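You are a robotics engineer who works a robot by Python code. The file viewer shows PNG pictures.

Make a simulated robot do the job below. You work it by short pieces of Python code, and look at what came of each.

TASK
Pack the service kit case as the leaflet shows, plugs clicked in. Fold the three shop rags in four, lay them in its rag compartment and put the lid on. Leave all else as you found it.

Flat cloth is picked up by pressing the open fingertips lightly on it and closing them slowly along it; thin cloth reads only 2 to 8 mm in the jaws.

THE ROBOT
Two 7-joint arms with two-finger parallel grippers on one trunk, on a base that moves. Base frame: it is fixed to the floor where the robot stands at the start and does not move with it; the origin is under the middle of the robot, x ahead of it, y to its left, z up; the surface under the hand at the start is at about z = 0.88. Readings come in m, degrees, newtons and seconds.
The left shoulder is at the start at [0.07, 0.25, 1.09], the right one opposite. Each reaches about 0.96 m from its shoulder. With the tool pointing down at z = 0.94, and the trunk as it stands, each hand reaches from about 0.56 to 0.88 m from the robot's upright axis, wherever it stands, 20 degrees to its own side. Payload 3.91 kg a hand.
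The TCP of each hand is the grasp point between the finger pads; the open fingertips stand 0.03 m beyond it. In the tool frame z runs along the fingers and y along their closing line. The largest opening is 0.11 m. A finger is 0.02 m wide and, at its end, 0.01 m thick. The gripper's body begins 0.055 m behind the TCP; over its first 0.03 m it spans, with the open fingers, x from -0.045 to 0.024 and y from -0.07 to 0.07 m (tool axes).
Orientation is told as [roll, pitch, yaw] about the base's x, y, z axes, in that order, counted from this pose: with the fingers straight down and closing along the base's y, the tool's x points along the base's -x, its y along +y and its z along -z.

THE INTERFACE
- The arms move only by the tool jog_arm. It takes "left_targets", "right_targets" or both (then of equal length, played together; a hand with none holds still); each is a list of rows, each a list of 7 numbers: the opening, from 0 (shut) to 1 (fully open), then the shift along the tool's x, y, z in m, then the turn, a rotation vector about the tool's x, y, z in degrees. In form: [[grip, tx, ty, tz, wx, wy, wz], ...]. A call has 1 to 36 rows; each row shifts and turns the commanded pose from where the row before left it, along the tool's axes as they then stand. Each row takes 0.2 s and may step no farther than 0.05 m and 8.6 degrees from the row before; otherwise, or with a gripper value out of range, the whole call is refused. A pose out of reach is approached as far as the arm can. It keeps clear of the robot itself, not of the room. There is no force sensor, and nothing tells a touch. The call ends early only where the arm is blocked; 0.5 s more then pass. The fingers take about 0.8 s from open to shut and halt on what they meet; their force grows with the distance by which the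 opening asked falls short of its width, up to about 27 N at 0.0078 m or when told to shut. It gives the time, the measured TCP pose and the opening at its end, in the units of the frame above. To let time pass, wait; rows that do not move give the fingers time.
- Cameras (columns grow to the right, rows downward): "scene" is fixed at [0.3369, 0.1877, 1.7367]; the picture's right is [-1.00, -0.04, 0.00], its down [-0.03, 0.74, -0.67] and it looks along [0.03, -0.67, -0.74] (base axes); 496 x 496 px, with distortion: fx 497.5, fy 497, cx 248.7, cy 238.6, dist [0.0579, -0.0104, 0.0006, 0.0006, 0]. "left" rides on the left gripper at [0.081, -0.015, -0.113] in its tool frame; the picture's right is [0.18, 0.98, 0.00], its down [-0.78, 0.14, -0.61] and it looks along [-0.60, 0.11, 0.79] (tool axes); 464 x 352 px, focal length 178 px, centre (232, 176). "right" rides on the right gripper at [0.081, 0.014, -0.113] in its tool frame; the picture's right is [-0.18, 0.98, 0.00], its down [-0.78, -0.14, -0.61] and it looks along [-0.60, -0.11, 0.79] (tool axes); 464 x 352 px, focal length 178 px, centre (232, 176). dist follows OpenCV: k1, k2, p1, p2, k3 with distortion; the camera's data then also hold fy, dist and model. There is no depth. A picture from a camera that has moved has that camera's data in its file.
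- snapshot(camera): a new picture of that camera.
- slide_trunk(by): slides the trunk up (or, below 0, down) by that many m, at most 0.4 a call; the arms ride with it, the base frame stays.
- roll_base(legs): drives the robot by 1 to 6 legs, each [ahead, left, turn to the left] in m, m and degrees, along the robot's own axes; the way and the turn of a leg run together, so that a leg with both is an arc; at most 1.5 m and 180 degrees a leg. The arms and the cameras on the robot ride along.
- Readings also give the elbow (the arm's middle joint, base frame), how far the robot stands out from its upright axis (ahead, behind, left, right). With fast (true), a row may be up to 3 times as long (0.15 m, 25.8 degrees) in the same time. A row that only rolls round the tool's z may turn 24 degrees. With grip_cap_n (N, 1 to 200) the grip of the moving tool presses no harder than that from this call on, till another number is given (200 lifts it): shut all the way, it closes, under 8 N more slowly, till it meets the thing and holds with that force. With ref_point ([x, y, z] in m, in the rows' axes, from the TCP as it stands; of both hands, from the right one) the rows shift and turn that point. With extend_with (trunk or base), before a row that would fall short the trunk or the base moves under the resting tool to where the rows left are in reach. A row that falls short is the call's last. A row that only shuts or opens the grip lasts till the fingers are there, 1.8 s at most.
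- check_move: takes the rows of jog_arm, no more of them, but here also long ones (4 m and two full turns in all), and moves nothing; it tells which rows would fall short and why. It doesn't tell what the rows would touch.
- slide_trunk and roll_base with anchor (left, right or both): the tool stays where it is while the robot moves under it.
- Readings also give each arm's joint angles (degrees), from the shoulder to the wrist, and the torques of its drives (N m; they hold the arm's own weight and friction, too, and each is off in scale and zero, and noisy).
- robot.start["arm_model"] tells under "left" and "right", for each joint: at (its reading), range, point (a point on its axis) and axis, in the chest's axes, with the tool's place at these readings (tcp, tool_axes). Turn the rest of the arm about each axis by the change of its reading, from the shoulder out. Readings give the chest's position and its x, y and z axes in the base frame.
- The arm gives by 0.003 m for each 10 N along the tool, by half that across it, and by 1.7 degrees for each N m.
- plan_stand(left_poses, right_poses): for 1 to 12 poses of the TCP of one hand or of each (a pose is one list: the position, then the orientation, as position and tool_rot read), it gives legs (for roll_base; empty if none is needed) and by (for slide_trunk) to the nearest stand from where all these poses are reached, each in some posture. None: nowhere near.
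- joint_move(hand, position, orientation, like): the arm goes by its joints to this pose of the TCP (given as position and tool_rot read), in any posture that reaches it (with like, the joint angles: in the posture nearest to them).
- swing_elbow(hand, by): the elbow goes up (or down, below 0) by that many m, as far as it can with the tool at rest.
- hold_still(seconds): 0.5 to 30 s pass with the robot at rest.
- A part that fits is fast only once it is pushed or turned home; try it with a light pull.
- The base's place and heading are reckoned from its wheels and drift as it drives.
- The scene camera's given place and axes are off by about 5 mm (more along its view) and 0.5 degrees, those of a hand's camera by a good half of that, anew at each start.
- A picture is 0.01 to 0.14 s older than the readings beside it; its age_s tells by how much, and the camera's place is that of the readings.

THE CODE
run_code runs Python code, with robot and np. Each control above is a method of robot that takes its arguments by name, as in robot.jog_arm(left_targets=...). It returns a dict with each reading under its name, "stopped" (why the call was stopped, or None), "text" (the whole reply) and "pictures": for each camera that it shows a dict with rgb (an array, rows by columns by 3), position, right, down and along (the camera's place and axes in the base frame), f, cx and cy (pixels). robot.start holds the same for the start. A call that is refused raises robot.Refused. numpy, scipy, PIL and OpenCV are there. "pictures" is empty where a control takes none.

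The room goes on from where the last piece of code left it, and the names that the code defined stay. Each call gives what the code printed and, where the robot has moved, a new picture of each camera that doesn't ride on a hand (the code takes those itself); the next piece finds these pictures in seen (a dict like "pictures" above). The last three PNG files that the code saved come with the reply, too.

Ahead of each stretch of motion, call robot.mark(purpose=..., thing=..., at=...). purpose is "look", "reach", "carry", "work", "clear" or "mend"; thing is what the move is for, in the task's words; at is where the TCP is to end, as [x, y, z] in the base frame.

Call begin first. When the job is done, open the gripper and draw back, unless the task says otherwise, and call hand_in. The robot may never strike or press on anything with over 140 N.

Request:
begin()

```text
The code runs in /workdir/runs/start0.
clock: 0.0
left_position: [0.4954, -0.0689, 1.0388]
left_tool_rot: [-0.2, -0.2, -0.3]
left_finger_gap: 0.11
left_joint angles: [96.2, 8.8, -75.9, 96.1, -82.4, 103.9, -91.3]
left_joint torques: [27.12, -0.1, 15.42, -0.47, 0.33, 0.6, -0.31]
left_elbow: [0.4651, 0.2922, 1.1379]
right_position: [0.4252, -0.5472, 1.1107]
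right_tool_rot: [-0.3, -0.3, -0.3]
right_finger_gap: 0.11
right_joint angles: [9.7, 110.2, 6.1, 104.4, 113.1, -99.7, 16.0]
right_joint torques: [11.7, 21.28, 7.97, -1.44, -0.01, -0.12, 0.03]
right_elbow: [0.0657, -0.625, 1.2309]
trunk travel left (down, up): [-0.525, 0.415]
robot x, y, heading: [-0.0009, 0.0031, -0.2]
stands out: [0.55, 0.29, 0.36, 0.7]
chest position: [0.0035, -0.0021, 1.0897]
chest axes: [[1.0, 0.0, -0.0032], [0.0, 1.0, 0.002], [0.0032, -0.002, 1.0]]
at 0 s; pictures: scene
```

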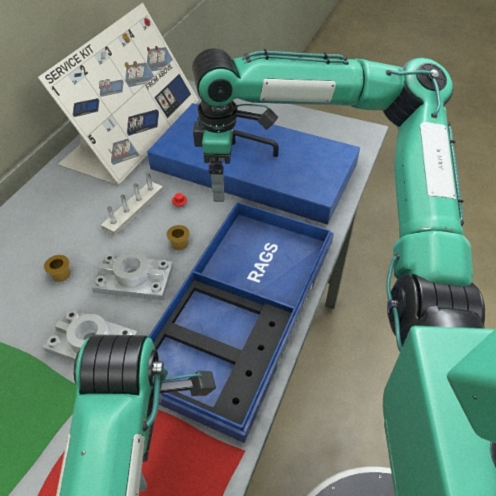

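```python
from PIL import Image
import cv2, json
print({k:(v if k not in('pictures',) else None) for k,v in robot.start.items()})
def snap(c, scale=2, name=None):
    r=robot.snapshot(camera=c)
    p=r['pictures'][c]
    im=Image.fromarray(p['rgb'])
    im=im.resize((im.width*scale,im.height*scale),Image.LANCZOS)
    im.save(name or f'{c}.png')
    return p
S0=snap('scene',3);L0=snap('left',3);R0=snap('right',3)
for p in (S0,L0,R0): print({k:v for k,v in p.items() if k!='rgb'})
```

```text
{'stopped': None, 'text': 'clock: 0.0\nleft_position: [0.4954, -0.0689, 1.0388]\nleft_tool_rot: [-0.2, -0.2, -0.3]\nleft_finger_gap: 0.11\nleft_joint angles: [96.2, 8.8, -75.9, 96.1, -82.4, 103.9, -91.3]\nleft_joint torques: [27.12, -0.1, 15.42, -0.47, 0.33, 0.6, -0.31]\nleft_elbow: [0.4651, 0.2922, 1.1379]\nright_position: [0.4252, -0.5472, 1.1107]\nright_tool_rot: [-0.3, -0.3, -0.3]\nright_finger_gap: 0.11\nright_joint angles: [9.7, 110.2, 6.1, 104.4, 113.1, -99.7, 16.0]\nright_joint torques: [11.7, 21.28, 7.97, -1.44, -0.01, -0.12, 0.03]\nright_elbow: [0.0657, -0.625, 1.2309]\ntrunk travel left (down, up): [-0.525, 0.415]\nrobot x, y, heading: [-0.0009, 0.0031, -0.2]\nstands out: [0.55, 0.29, 0.36, 0.7]\nchest position: [0.0035, -0.0021, 1.0897]\nchest axes: [[1.0, 0.0, -0.0032], [0.0, 1.0, 0.002], [0.0032, -0.002, 1.0]]', 'clock': 0.0, 'left_position': [0.4954, -0.0689, 1.0388], 'left_tool_rot': [-0.2, -0.2, -0.3], 'left_finger_gap': 0.11, 'left_joint angles': [96.2, 8.8, -75.9, 96.1, -82.4, 103.9, -91.3], 'left_joint torques': [27.12, -0.1, 15.42, -0.47, 0.33, 0.6, -0.31], 'left_elbow': [0.4651, 0.2922, 1.1379], 'right_position': [0.4252, -0.5472, 1.1107], 'right_tool_rot': [-0.3, -0.3, -0.3], 'right_finger_gap': 0.11, 'right_joint angles': [9.7, 110.2, 6.1, 104.4, 113.1, -99.7,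 16.0], 'right_joint torques': [11.7, 21.28, 7.97, -1.44, -0.01, -0.12, 0.03], 'right_elbow': [0.0657, -0.625, 1.2309], 'trunk travel left (down, up)': [-0.525, 0.415], 'robot x, y, heading': [-0.0009, 0.0031, -0.2], 'stands out': [0.55, 0.29, 0.36, 0.7], 'chest position': [0.0035, -0.0021, 1.0897], 'chest axes': [[1.0, 0.0, -0.0032], [0.0, 1.0, 0.002], [0.0032, -0.002, 1.0]], 'pictures': None, 'arm_model': {'left': {'at': [96.18, 8.79, -75.92, 96.11, -82.45, 103.9, -91.35], 'range': [[-66.0, 170.0], [-23.0, 147.0], [-147.0, 147.0], [2.0, 144.0], [-164.0, 164.0], [-115.0, 115.0], [-172.0, 172.0]], 'point': [[0.0665, 0.1766, 0.0002], [0.0665, 0.2522, 0.0], [0.1844, 0.2706, 0.0131], [0.4618, 0.2943, 0.0489], [0.4834, 0.1805, 0.0809], [0.4872, -0.0632, 0.143], [0.4877, -0.0636, 0.0881]], 'axis': [[0.0, -1.0, 0.002], [-0.1107, 0.002, 0.9938], [-0.9822, -0.153, -0.1091], [0.1444, -0.2424, -0.9594], [-0.0152, 0.9689, -0.2471], [0.9998, 0.0179, 0.0089], [-0.0091, 0.007, 0.9999]], 'slides': [False, False, False, False, False, False, False], 'tcp': [0.489, -0.0646, -0.0469], 'tool_axes': [[-0.9999, 0.0056, -0.0091], [0.0056, 1.0, -0.007], [0.0091, -0.007, -0.9999]]}, 'right': {'at': [9.72, 110.16, 6.12, 104.36, 113.11, -99.72, 16.0], 'range': [[-66.0, 170.0], [-23.0, 147.0], [-147.0, 147.0], [2.0, 144.0], [-164.0, 164.0], [-115.0, 115.0], [-172.0, 172.0]], 'point': [[0.0665, -0.1722, 0.0009], [0.0665, -0.2478, 0.001], [0.0594, -0.3604, 0.042], [0.0621, -0.6223, 0.143], [0.1778, -0.6085, 0.1718], [0.4161, -0.5408, 0.2162], [0.4167, -0.5414, 0.1612]], 'axis': [[0.0, -1.0, 0.002], [-0.9851, -0.0003, -0.1719], [-0.0592, -0.9381, 0.3413], [-0.2656, 0.3444, 0.9005], [0.9469, 0.2688, 0.1765], [0.2709, -0.9625, 0.0121], [0.0108, -0.0095, -0.9999]], 'slides': [False, False, False, False,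 False, False, False], 'tcp': [0.4181, -0.5426, 0.0262], 'tool_axes': [[-0.9999, 0.0048, -0.0108], [0.0049, 0.9999, -0.0095], [0.0108, -0.0095, -0.9999]]}}}
{'position': array([0.3369, 0.1877, 1.7367]), 'right': array([-0.999 , -0.0449,  0.    ]), 'down': array([-0.0334,  0.744 , -0.6673]), 'along': array([ 0.03  , -0.6666, -0.7448]), 'f': 497.5, 'cx': 248.7, 'cy': 238.6, 'fy': 497.0, 'dist': array([ 0.0579, -0.0104,  0.0006,  0.0006,  0.    ]), 'model': 'radial', 'age_s': 0.116}
{'position': array([ 0.4133, -0.0817,  1.1513]), 'right': array([-0.1716,  0.9852, -0.0029]), 'down': array([0.774 , 0.1367, 0.6183]), 'along': array([ 0.6095,  0.1038, -0.786 ]), 'f': 177.8, 'cx': 232.0, 'cy': 176.0, 'age_s': 0.112}
{'position': array([ 0.344 , -0.5313,  1.2235]), 'right': array([ 0.1842,  0.9829, -0.0034]), 'down': array([ 0.7713, -0.1424,  0.6204]), 'along': array([ 0.6093, -0.1169, -0.7843]), 'f': 177.8, 'cx': 232.0, 'cy': 176.0, 'age_s': 0.092}
at 0 s; pictures: scene.png, left.png, right.png
```

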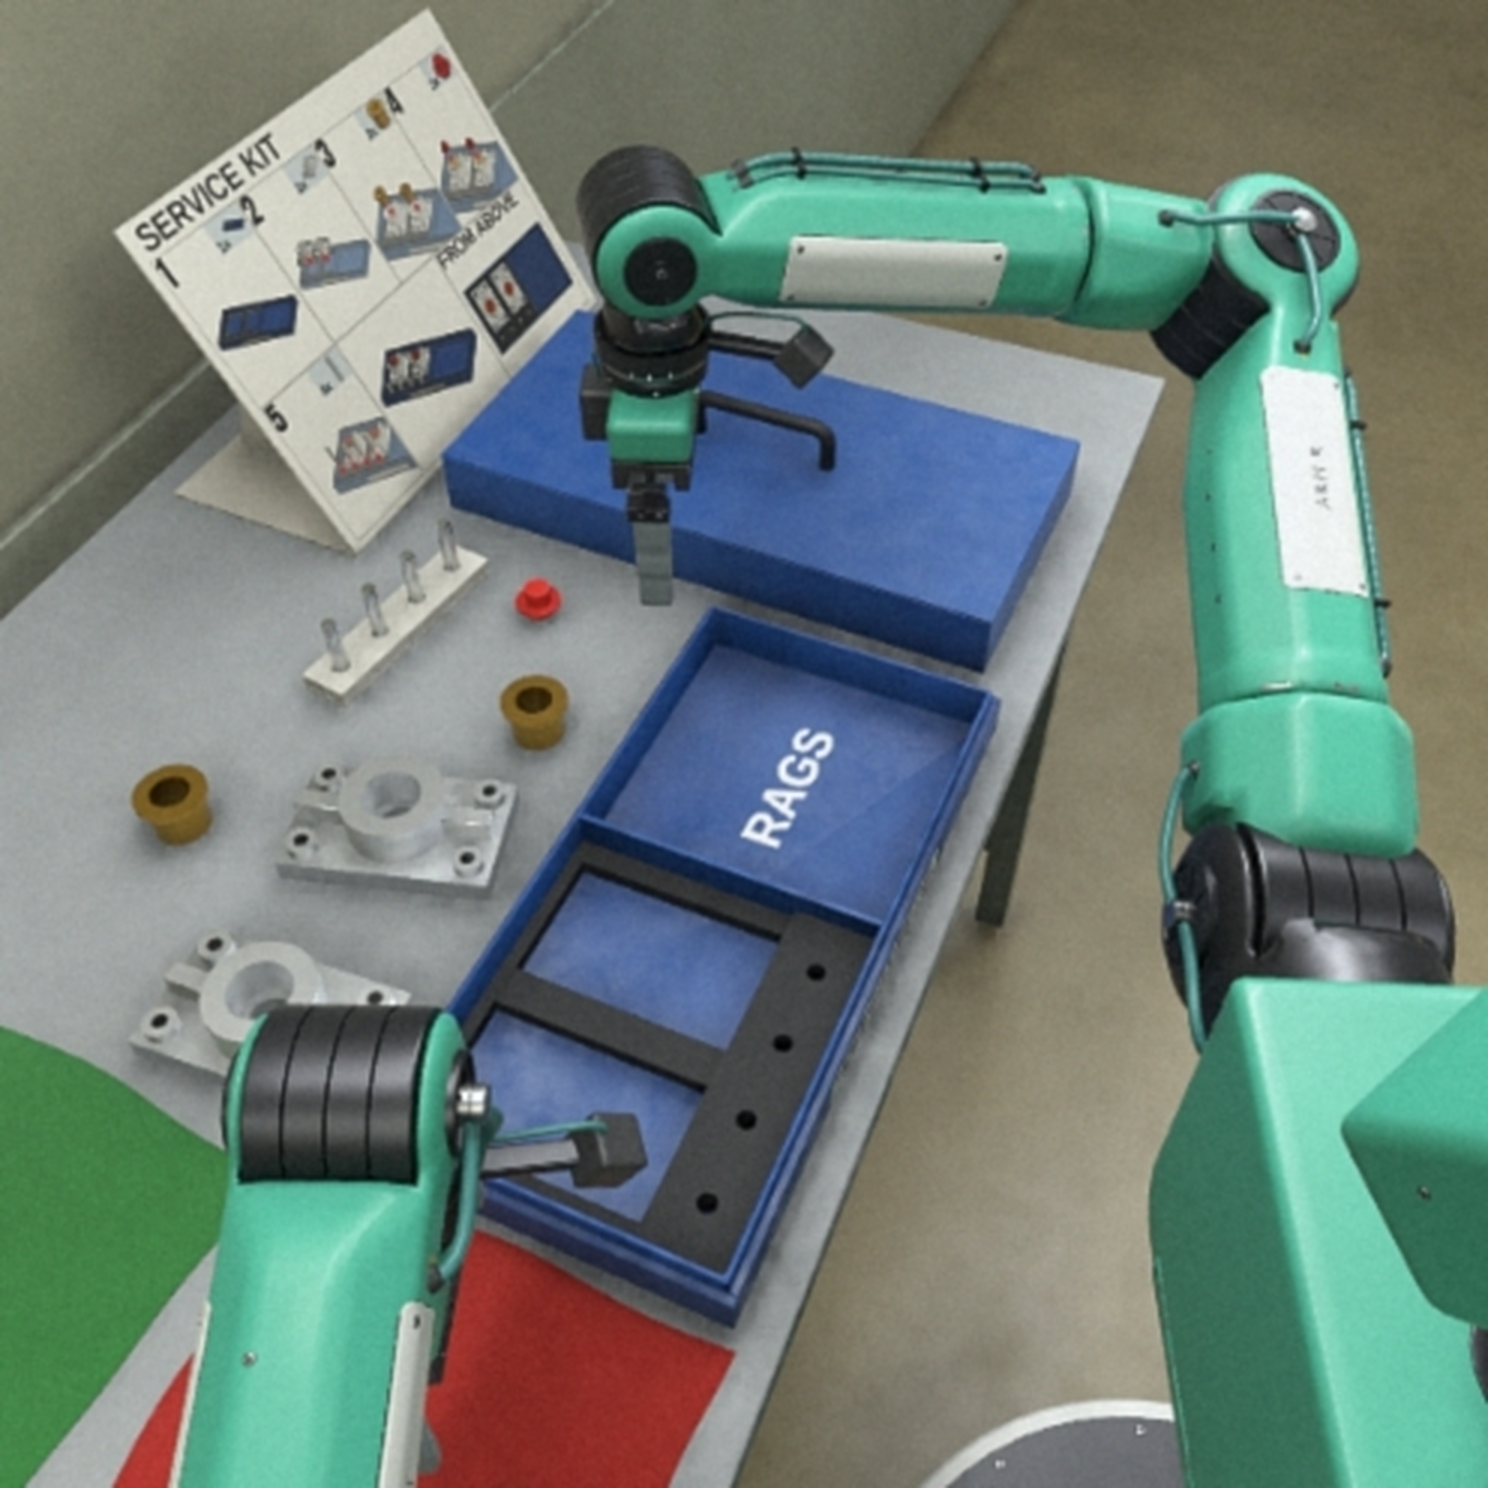

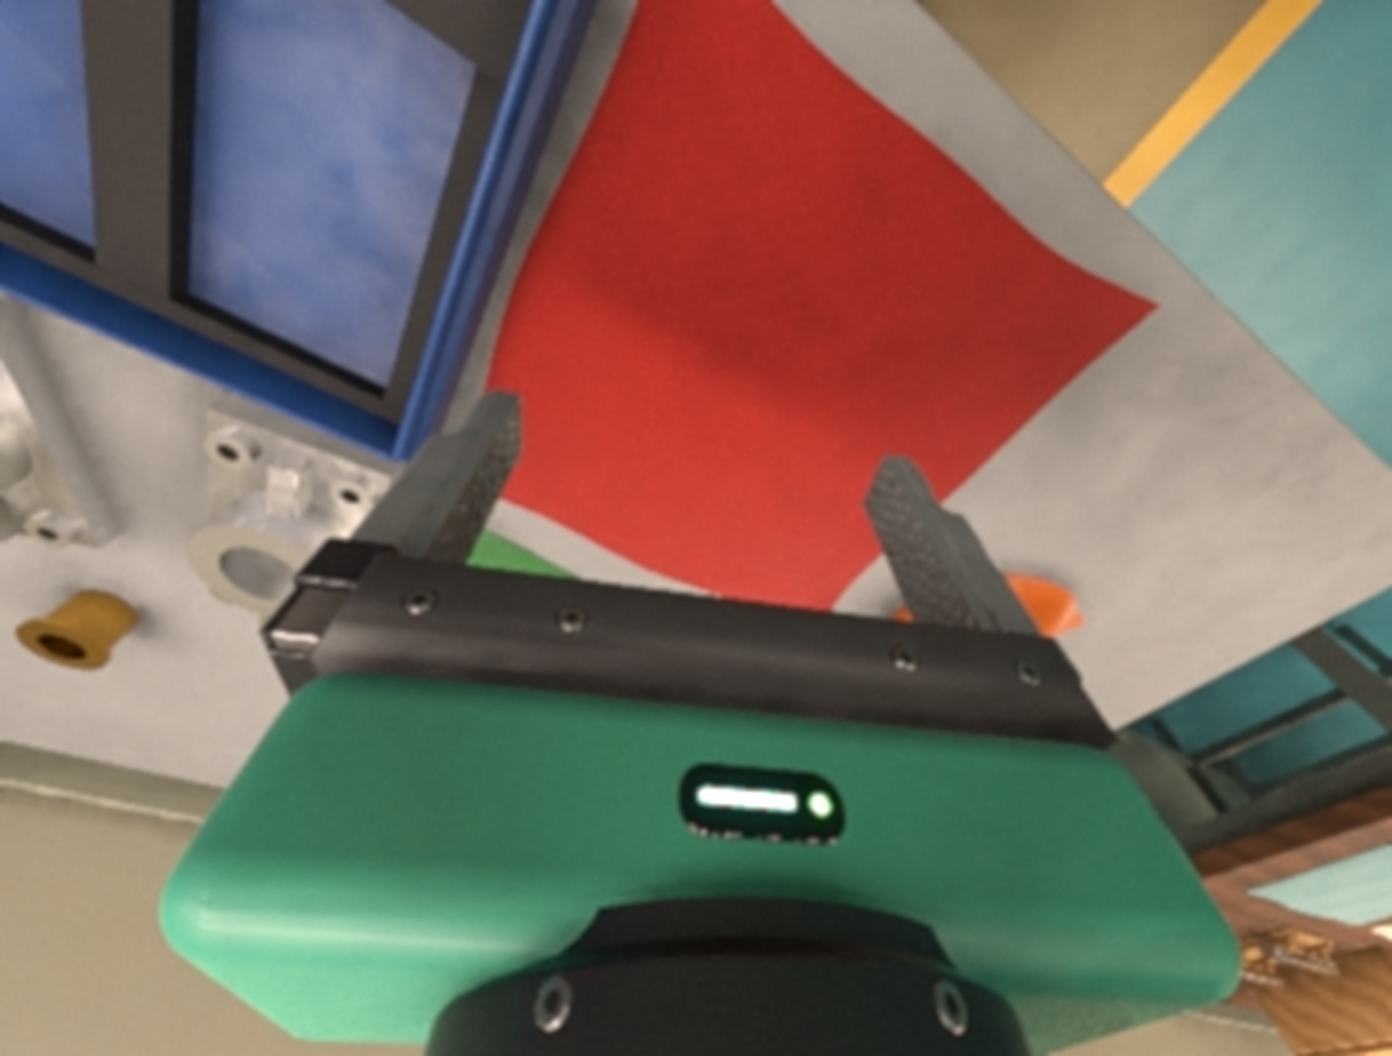

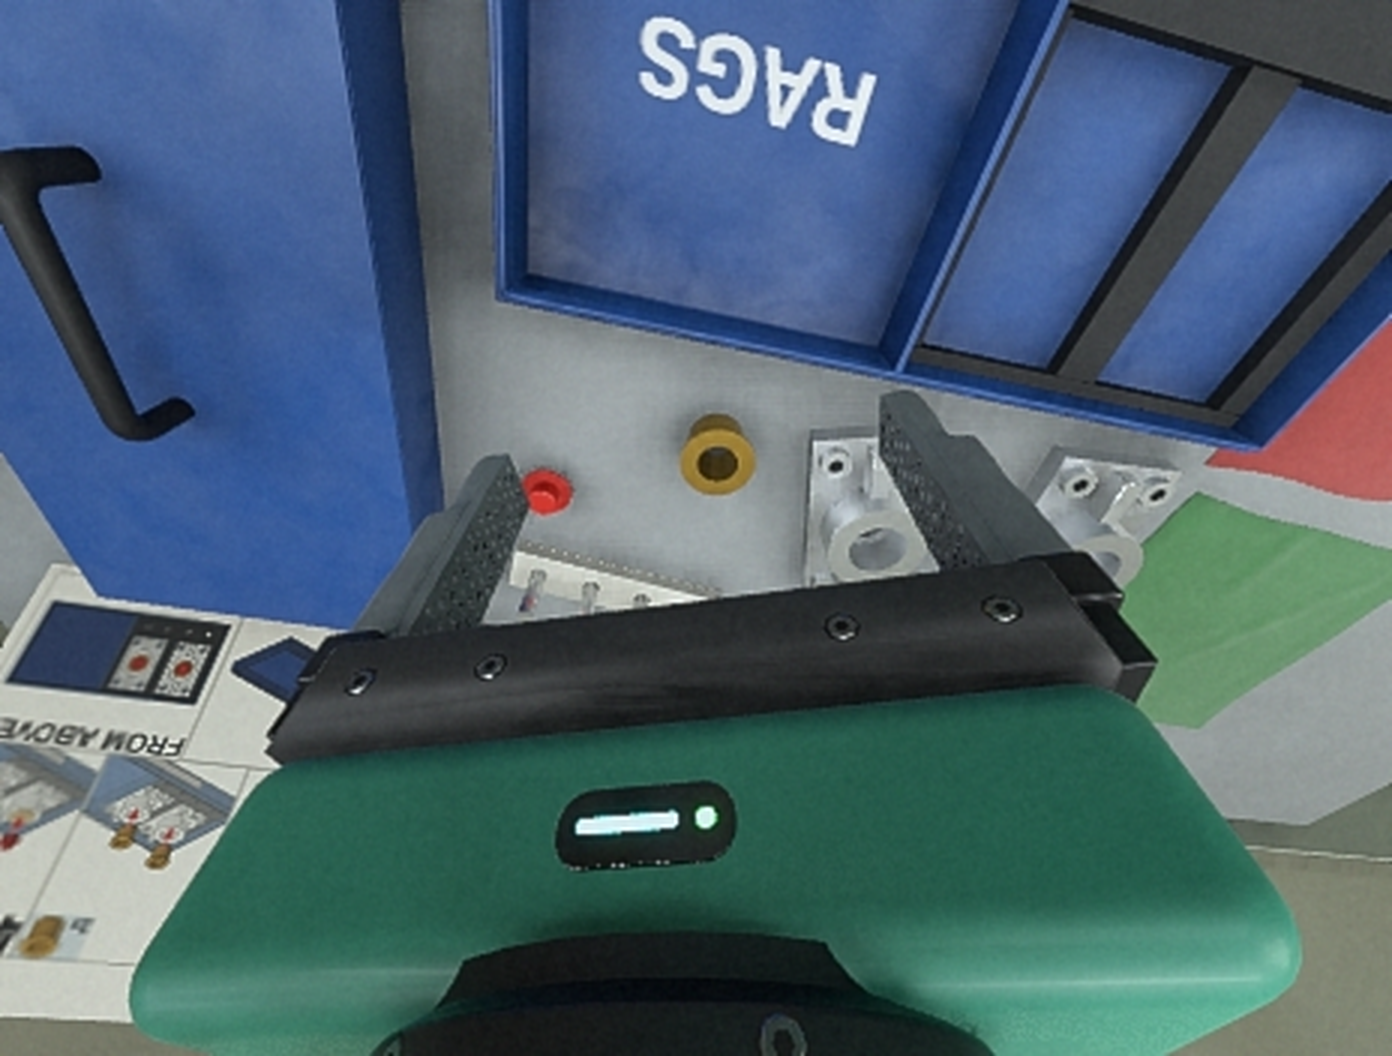

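```python
def avg(c,n=8):
    ps=[robot.snapshot(camera=c)['pictures'][c] for _ in range(n)]
    p=dict(ps[-1]); p['rgb']=np.mean([q['rgb'].astype(float) for q in ps],0).round().astype(np.uint8)
    return p
SA=avg('scene',12)
src=np.float32([[116,232],[428,8],[620,305],[358,552]])/3
dst=np.float32([[0,0],[1400,0],[1400,1100],[0,1100]])
H=cv2.getPerspectiveTransform(src,dst)
Image.fromarray(cv2.warpPerspective(SA['rgb'],H,(1400,1100),flags=cv2.INTER_LANCZOS4)).save('leaf.png')
RA=avg('right',12)
Image.fromarray(RA['rgb'][180:352,0:130]).rotate(180).resize((130*8,172*8),Image.LANCZOS).save('leafR.png')
print(robot.snapshot(camera='scene')['text'])
```

```text
taken
at 0 s; pictures: leaf.png, leafR.png
```

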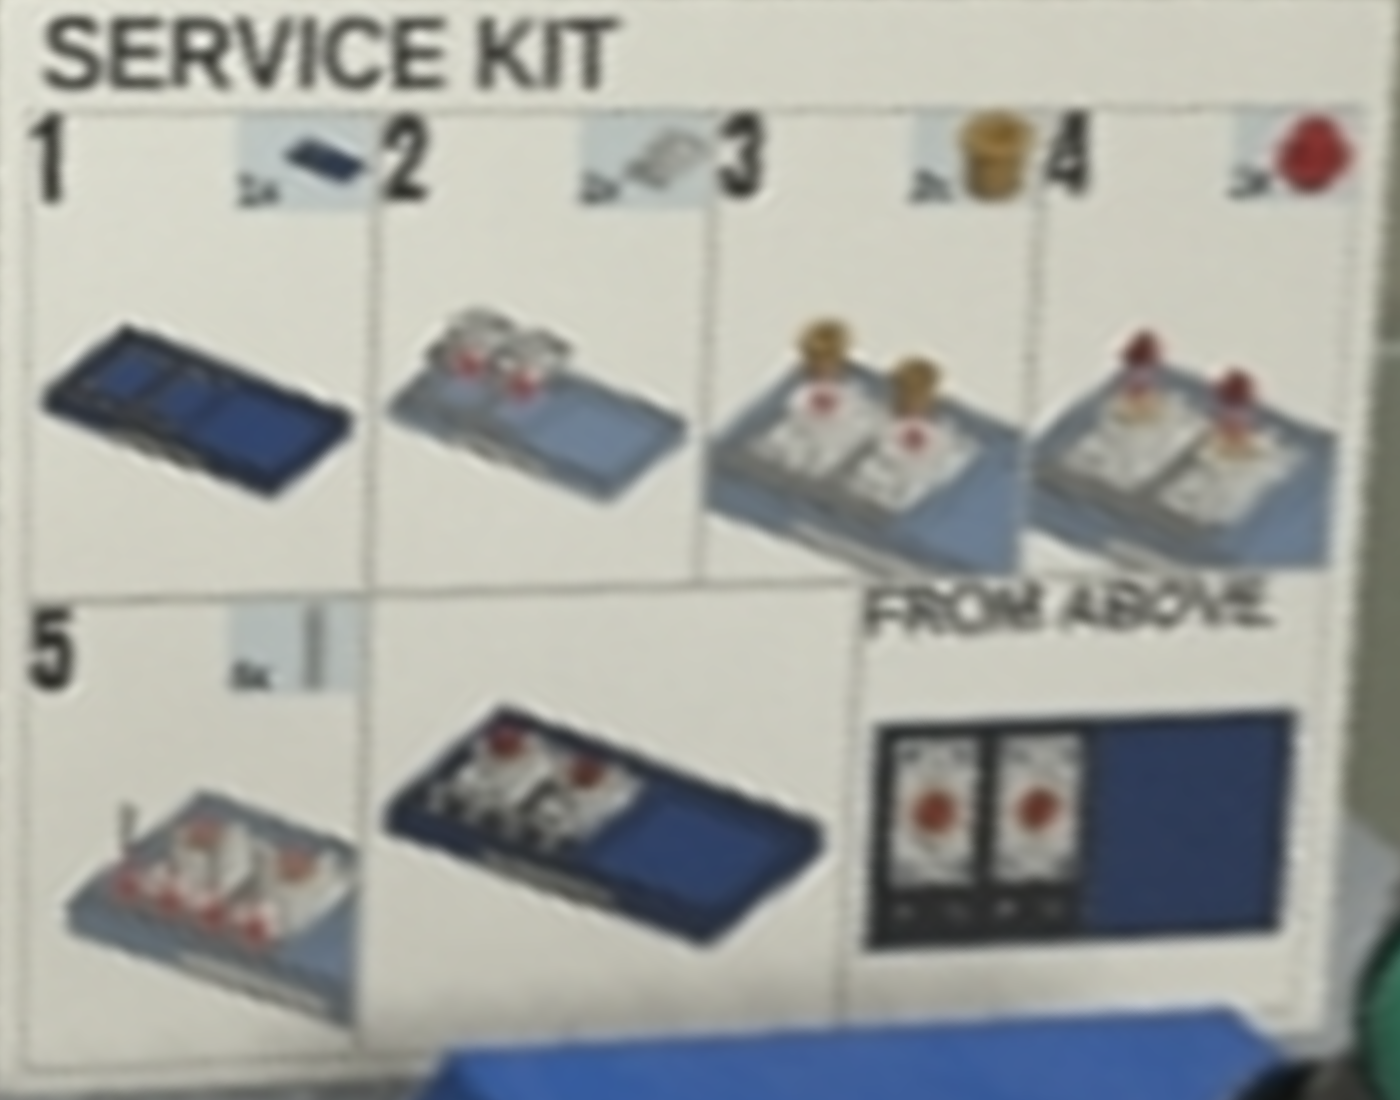

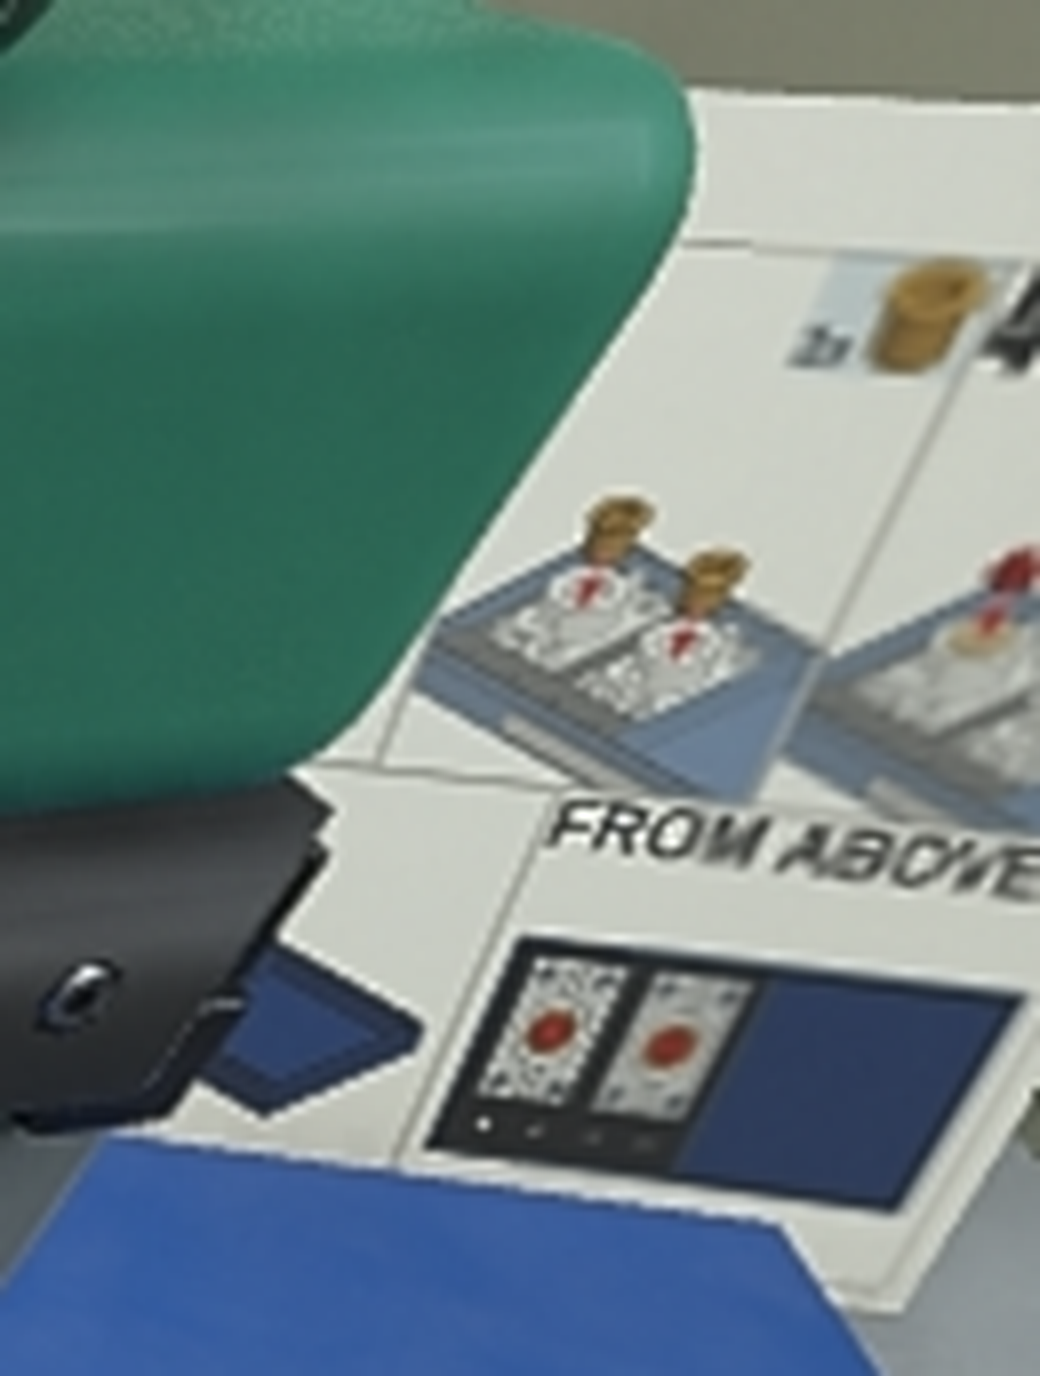

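```python
from scipy.spatial.transform import Rotation as Rot
def Kmat(p): return np.array([[p['f'],0,p['cx']],[0,p.get('fy',p['f']),p['cy']],[0,0,1.]])
def Rc(p):
    M=np.array([p['right'],p['down'],p['along']],float)
    u,s,vt=np.linalg.svd(M); return u@vt
def proj(p,X):
    X=np.asarray(X,float); sh=X.shape[:-1]
    c=(X.reshape(-1,3)-p['position'])@Rc(p).T
    z=np.where(c[:,2]>1e-4,c[:,2],np.nan)
    x=c[:,0]/z;y=c[:,1]/z
    if 'dist' in p:
        k1,k2,p1,p2,k3=p['dist']; r2=x*x+y*y; d=1+k1*r2+k2*r2**2+k3*r2**3
        x,y=x*d+2*p1*x*y+p2*(r2+2*x*x), y*d+p1*(r2+2*y*y)+2*p2*x*y
    return np.stack([p['f']*x+p['cx'],p.get('fy',p['f'])*y+p['cy']],-1).reshape(*sh,2)
def ray(p,uv):
    uv=np.asarray(uv,float).reshape(-1,1,2)
    n=cv2.undistortPoints(uv,Kmat(p),np.array(p.get('dist',np.zeros(5)),float)).reshape(-1,2)
    d=np.c_[n,np.ones(len(n))]@Rc(p)
    return d/np.linalg.norm(d,axis=1,keepdims=True)
def onz(p,uv,z):
    d=ray(p,uv); t=(z-p['position'][2])/d[:,2]
    return np.squeeze(p['position']+d*t[:,None])
def tri(obs):
    A=np.zeros((3,3));b=np.zeros(3);rs=[]
    for p,uv in obs:
        d=ray(p,uv)[0];M=np.eye(3)-np.outer(d,d);A+=M;b+=M@p['position'];rs.append((M,p['position']))
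    X=np.linalg.solve(A,b)
    return X,[round(float(np.linalg.norm(M@(X-o))),4) for M,o in rs]
def topdown(p,z,xr,yr,ppm=1000,grid=0.1,name=None):
    # image: up = +x, left = +y
    xs=np.arange(xr[1],xr[0],-1/ppm);ys=np.arange(yr[1],yr[0],-1/ppm)
    X,Y=np.meshgrid(xs,ys,indexing='ij')
    uv=proj(p,np.stack([X,Y,np.full_like(X,z)],-1)).astype(np.float32)
    uv=np.nan_to_num(uv,nan=-100)
    im=cv2.remap(p['rgb'],uv[...,0],uv[...,1],cv2.INTER_CUBIC)
    if grid:
        ov=im.copy()
        for x in np.arange(np.ceil(xr[0]/grid)*grid,xr[1],grid):
            r=int(round((xr[1]-x)*ppm));cv2.line(ov,(0,r),(im.shape[1],r),(255,255,0),1);cv2.putText(im,f'{x:.2f}',(2,r-2),0,0.45,(255,255,0),1);cv2.putText(ov,f'{x:.2f}',(2,r-2),0,0.45,(255,255,0),1)
        for y in np.arange(np.ceil(yr[0]/grid)*grid,yr[1],grid):
            c=int(round((yr[1]-y)*ppm));cv2.line(ov,(c,0),(c,im.shape[0]),(255,255,0),1);cv2.putText(im,f'{y:.2f}',(c+2,12),0,0.45,(255,255,0),1);cv2.putText(ov,f'{y:.2f}',(c+2,12),0,0.45,(255,255,0),1)
        im=cv2.addWeighted(im,0.65,ov,0.35,0)
    if name: Image.fromarray(im).save(name)
    return im
LA=avg('left',12)
topdown(SA,0.88,(0.0,1.2),(-1.2,0.4),900,name='a.png')
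topdown(LA,0.88,(0.0,1.2),(-0.7,0.9),900,name='b.png')
topdown(RA,0.88,(0.0,1.2),(-1.2,0.4),900,name='c.png')
```

```text
at 0 s; pictures: a.png, b.png, c.png
```

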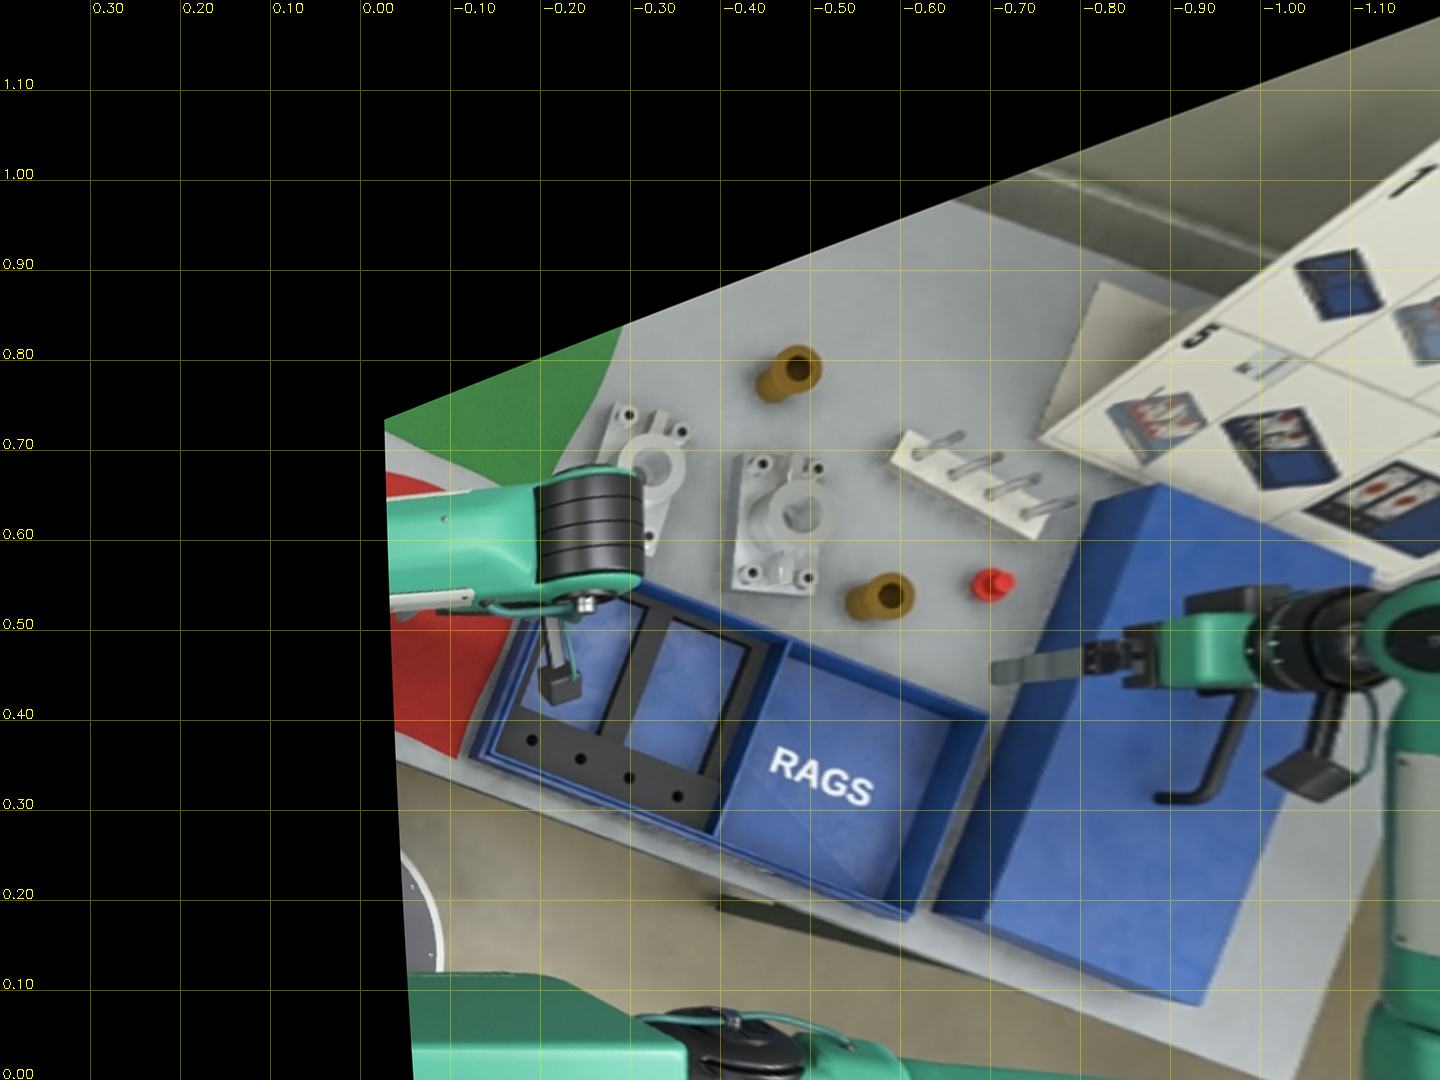

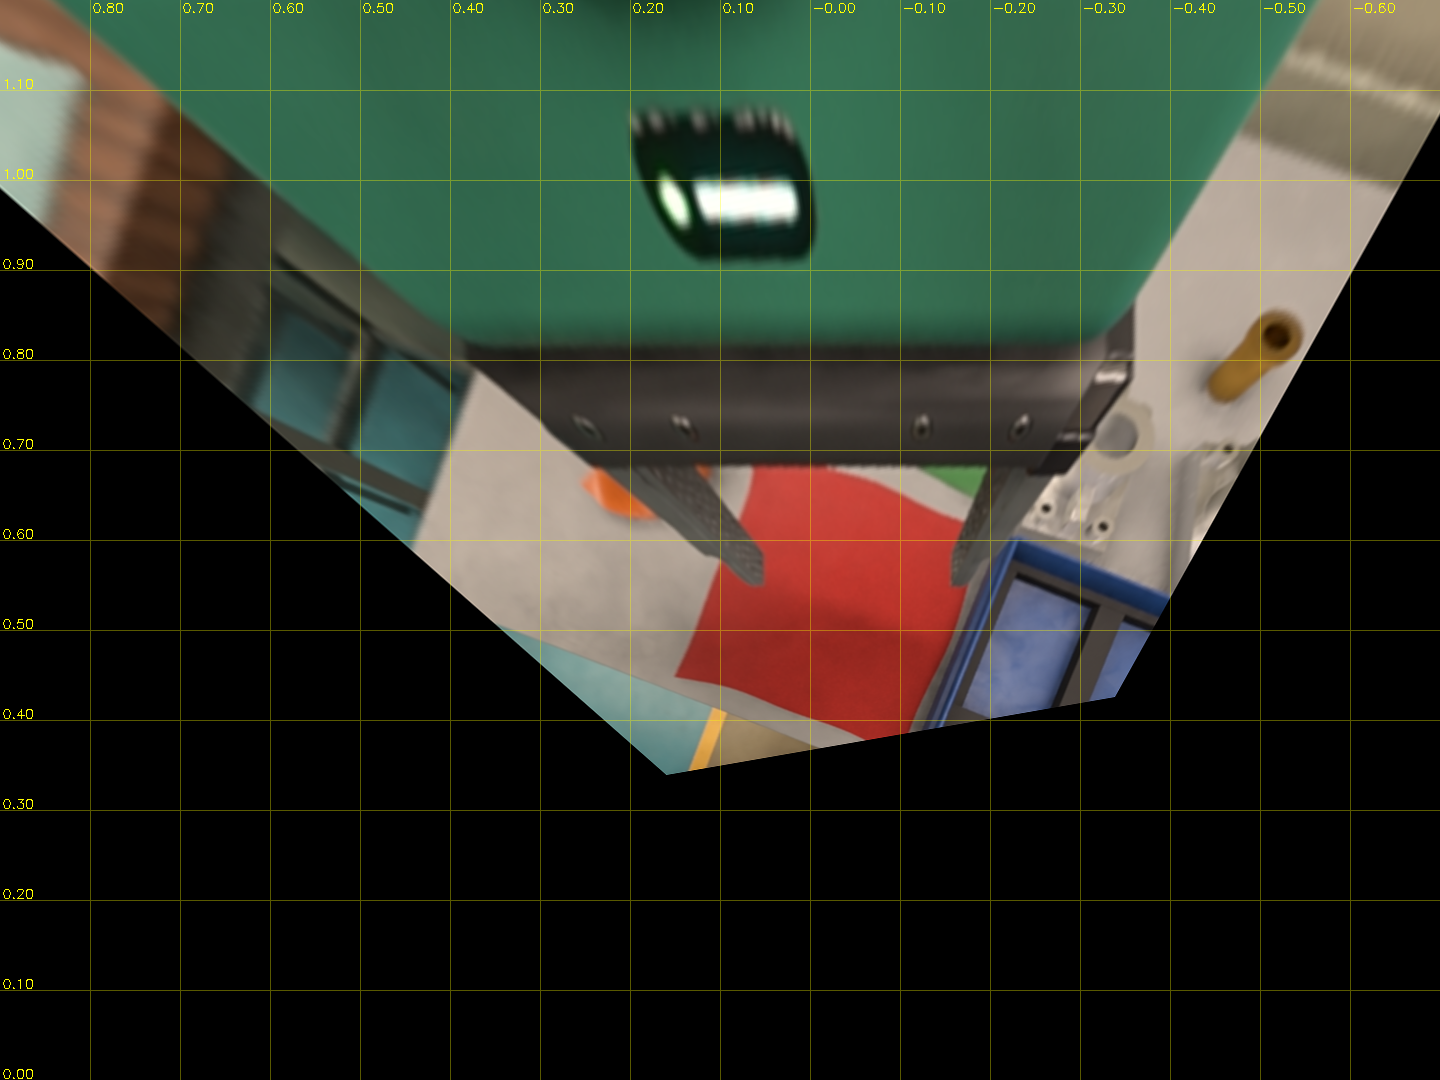

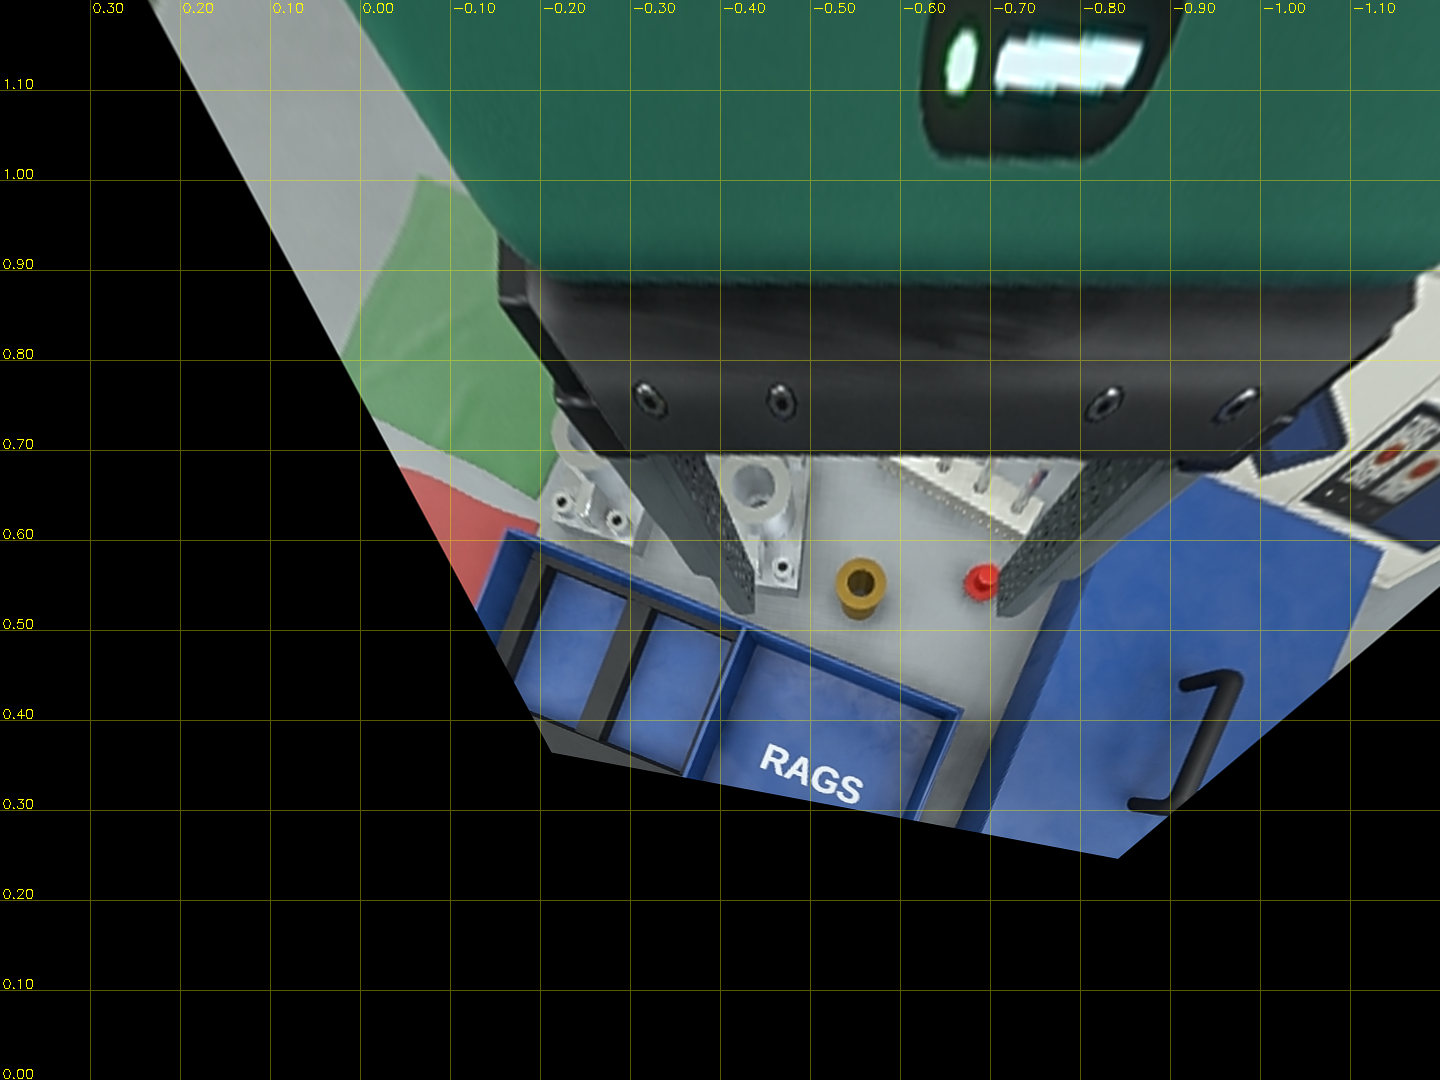

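```python
def zoom(p,box,s,name,step=10,pts=None):
    x0,y0,x1,y1=box
    im=p['rgb'] if isinstance(p,dict) else p
    M=np.array([[s,0,-x0*s],[0,s,-y0*s]],float)  # pixel centre (u,v) -> ((u-x0)*s,(v-y0)*s)
    z=cv2.warpAffine(im,M,(int((x1-x0)*s),int((y1-y0)*s)),flags=cv2.INTER_CUBIC)
    if step:
        for u in range(int(np.ceil(x0/step)*step),int(x1),step):
            cv2.line(z,(int((u-x0)*s),0),(int((u-x0)*s),8),(255,255,0),1);cv2.putText(z,str(u),(int((u-x0)*s)+2,20),0,0.4,(255,255,0),1)
        for v in range(int(np.ceil(y0/step)*step),int(y1),step):
            cv2.line(z,(0,int((v-y0)*s)),(8,int((v-y0)*s)),(255,255,0),1);cv2.putText(z,str(v),(10,int((v-y0)*s)+4),0,0.4,(255,255,0),1)
    if pts is not None:
        for q in np.asarray(pts).reshape(-1,2):
            if np.all(np.isfinite(q)) and abs(q).max()<5000:
                cv2.circle(z,(int(round((q[0]-x0)*s*16)),int(round((q[1]-y0)*s*16))),20,(255,0,255),-1,cv2.LINE_AA,4)
    if name: Image.fromarray(z).save(name)
    return z
zoom(SA,(30,160,230,370),6,'a.png')
zoom(RA,(150,70,440,210),5,'b.png')
zoom(LA,(0,60,180,230),7,'c.png')
```

```text
at 0 s; pictures: a.png, b.png, c.png
```

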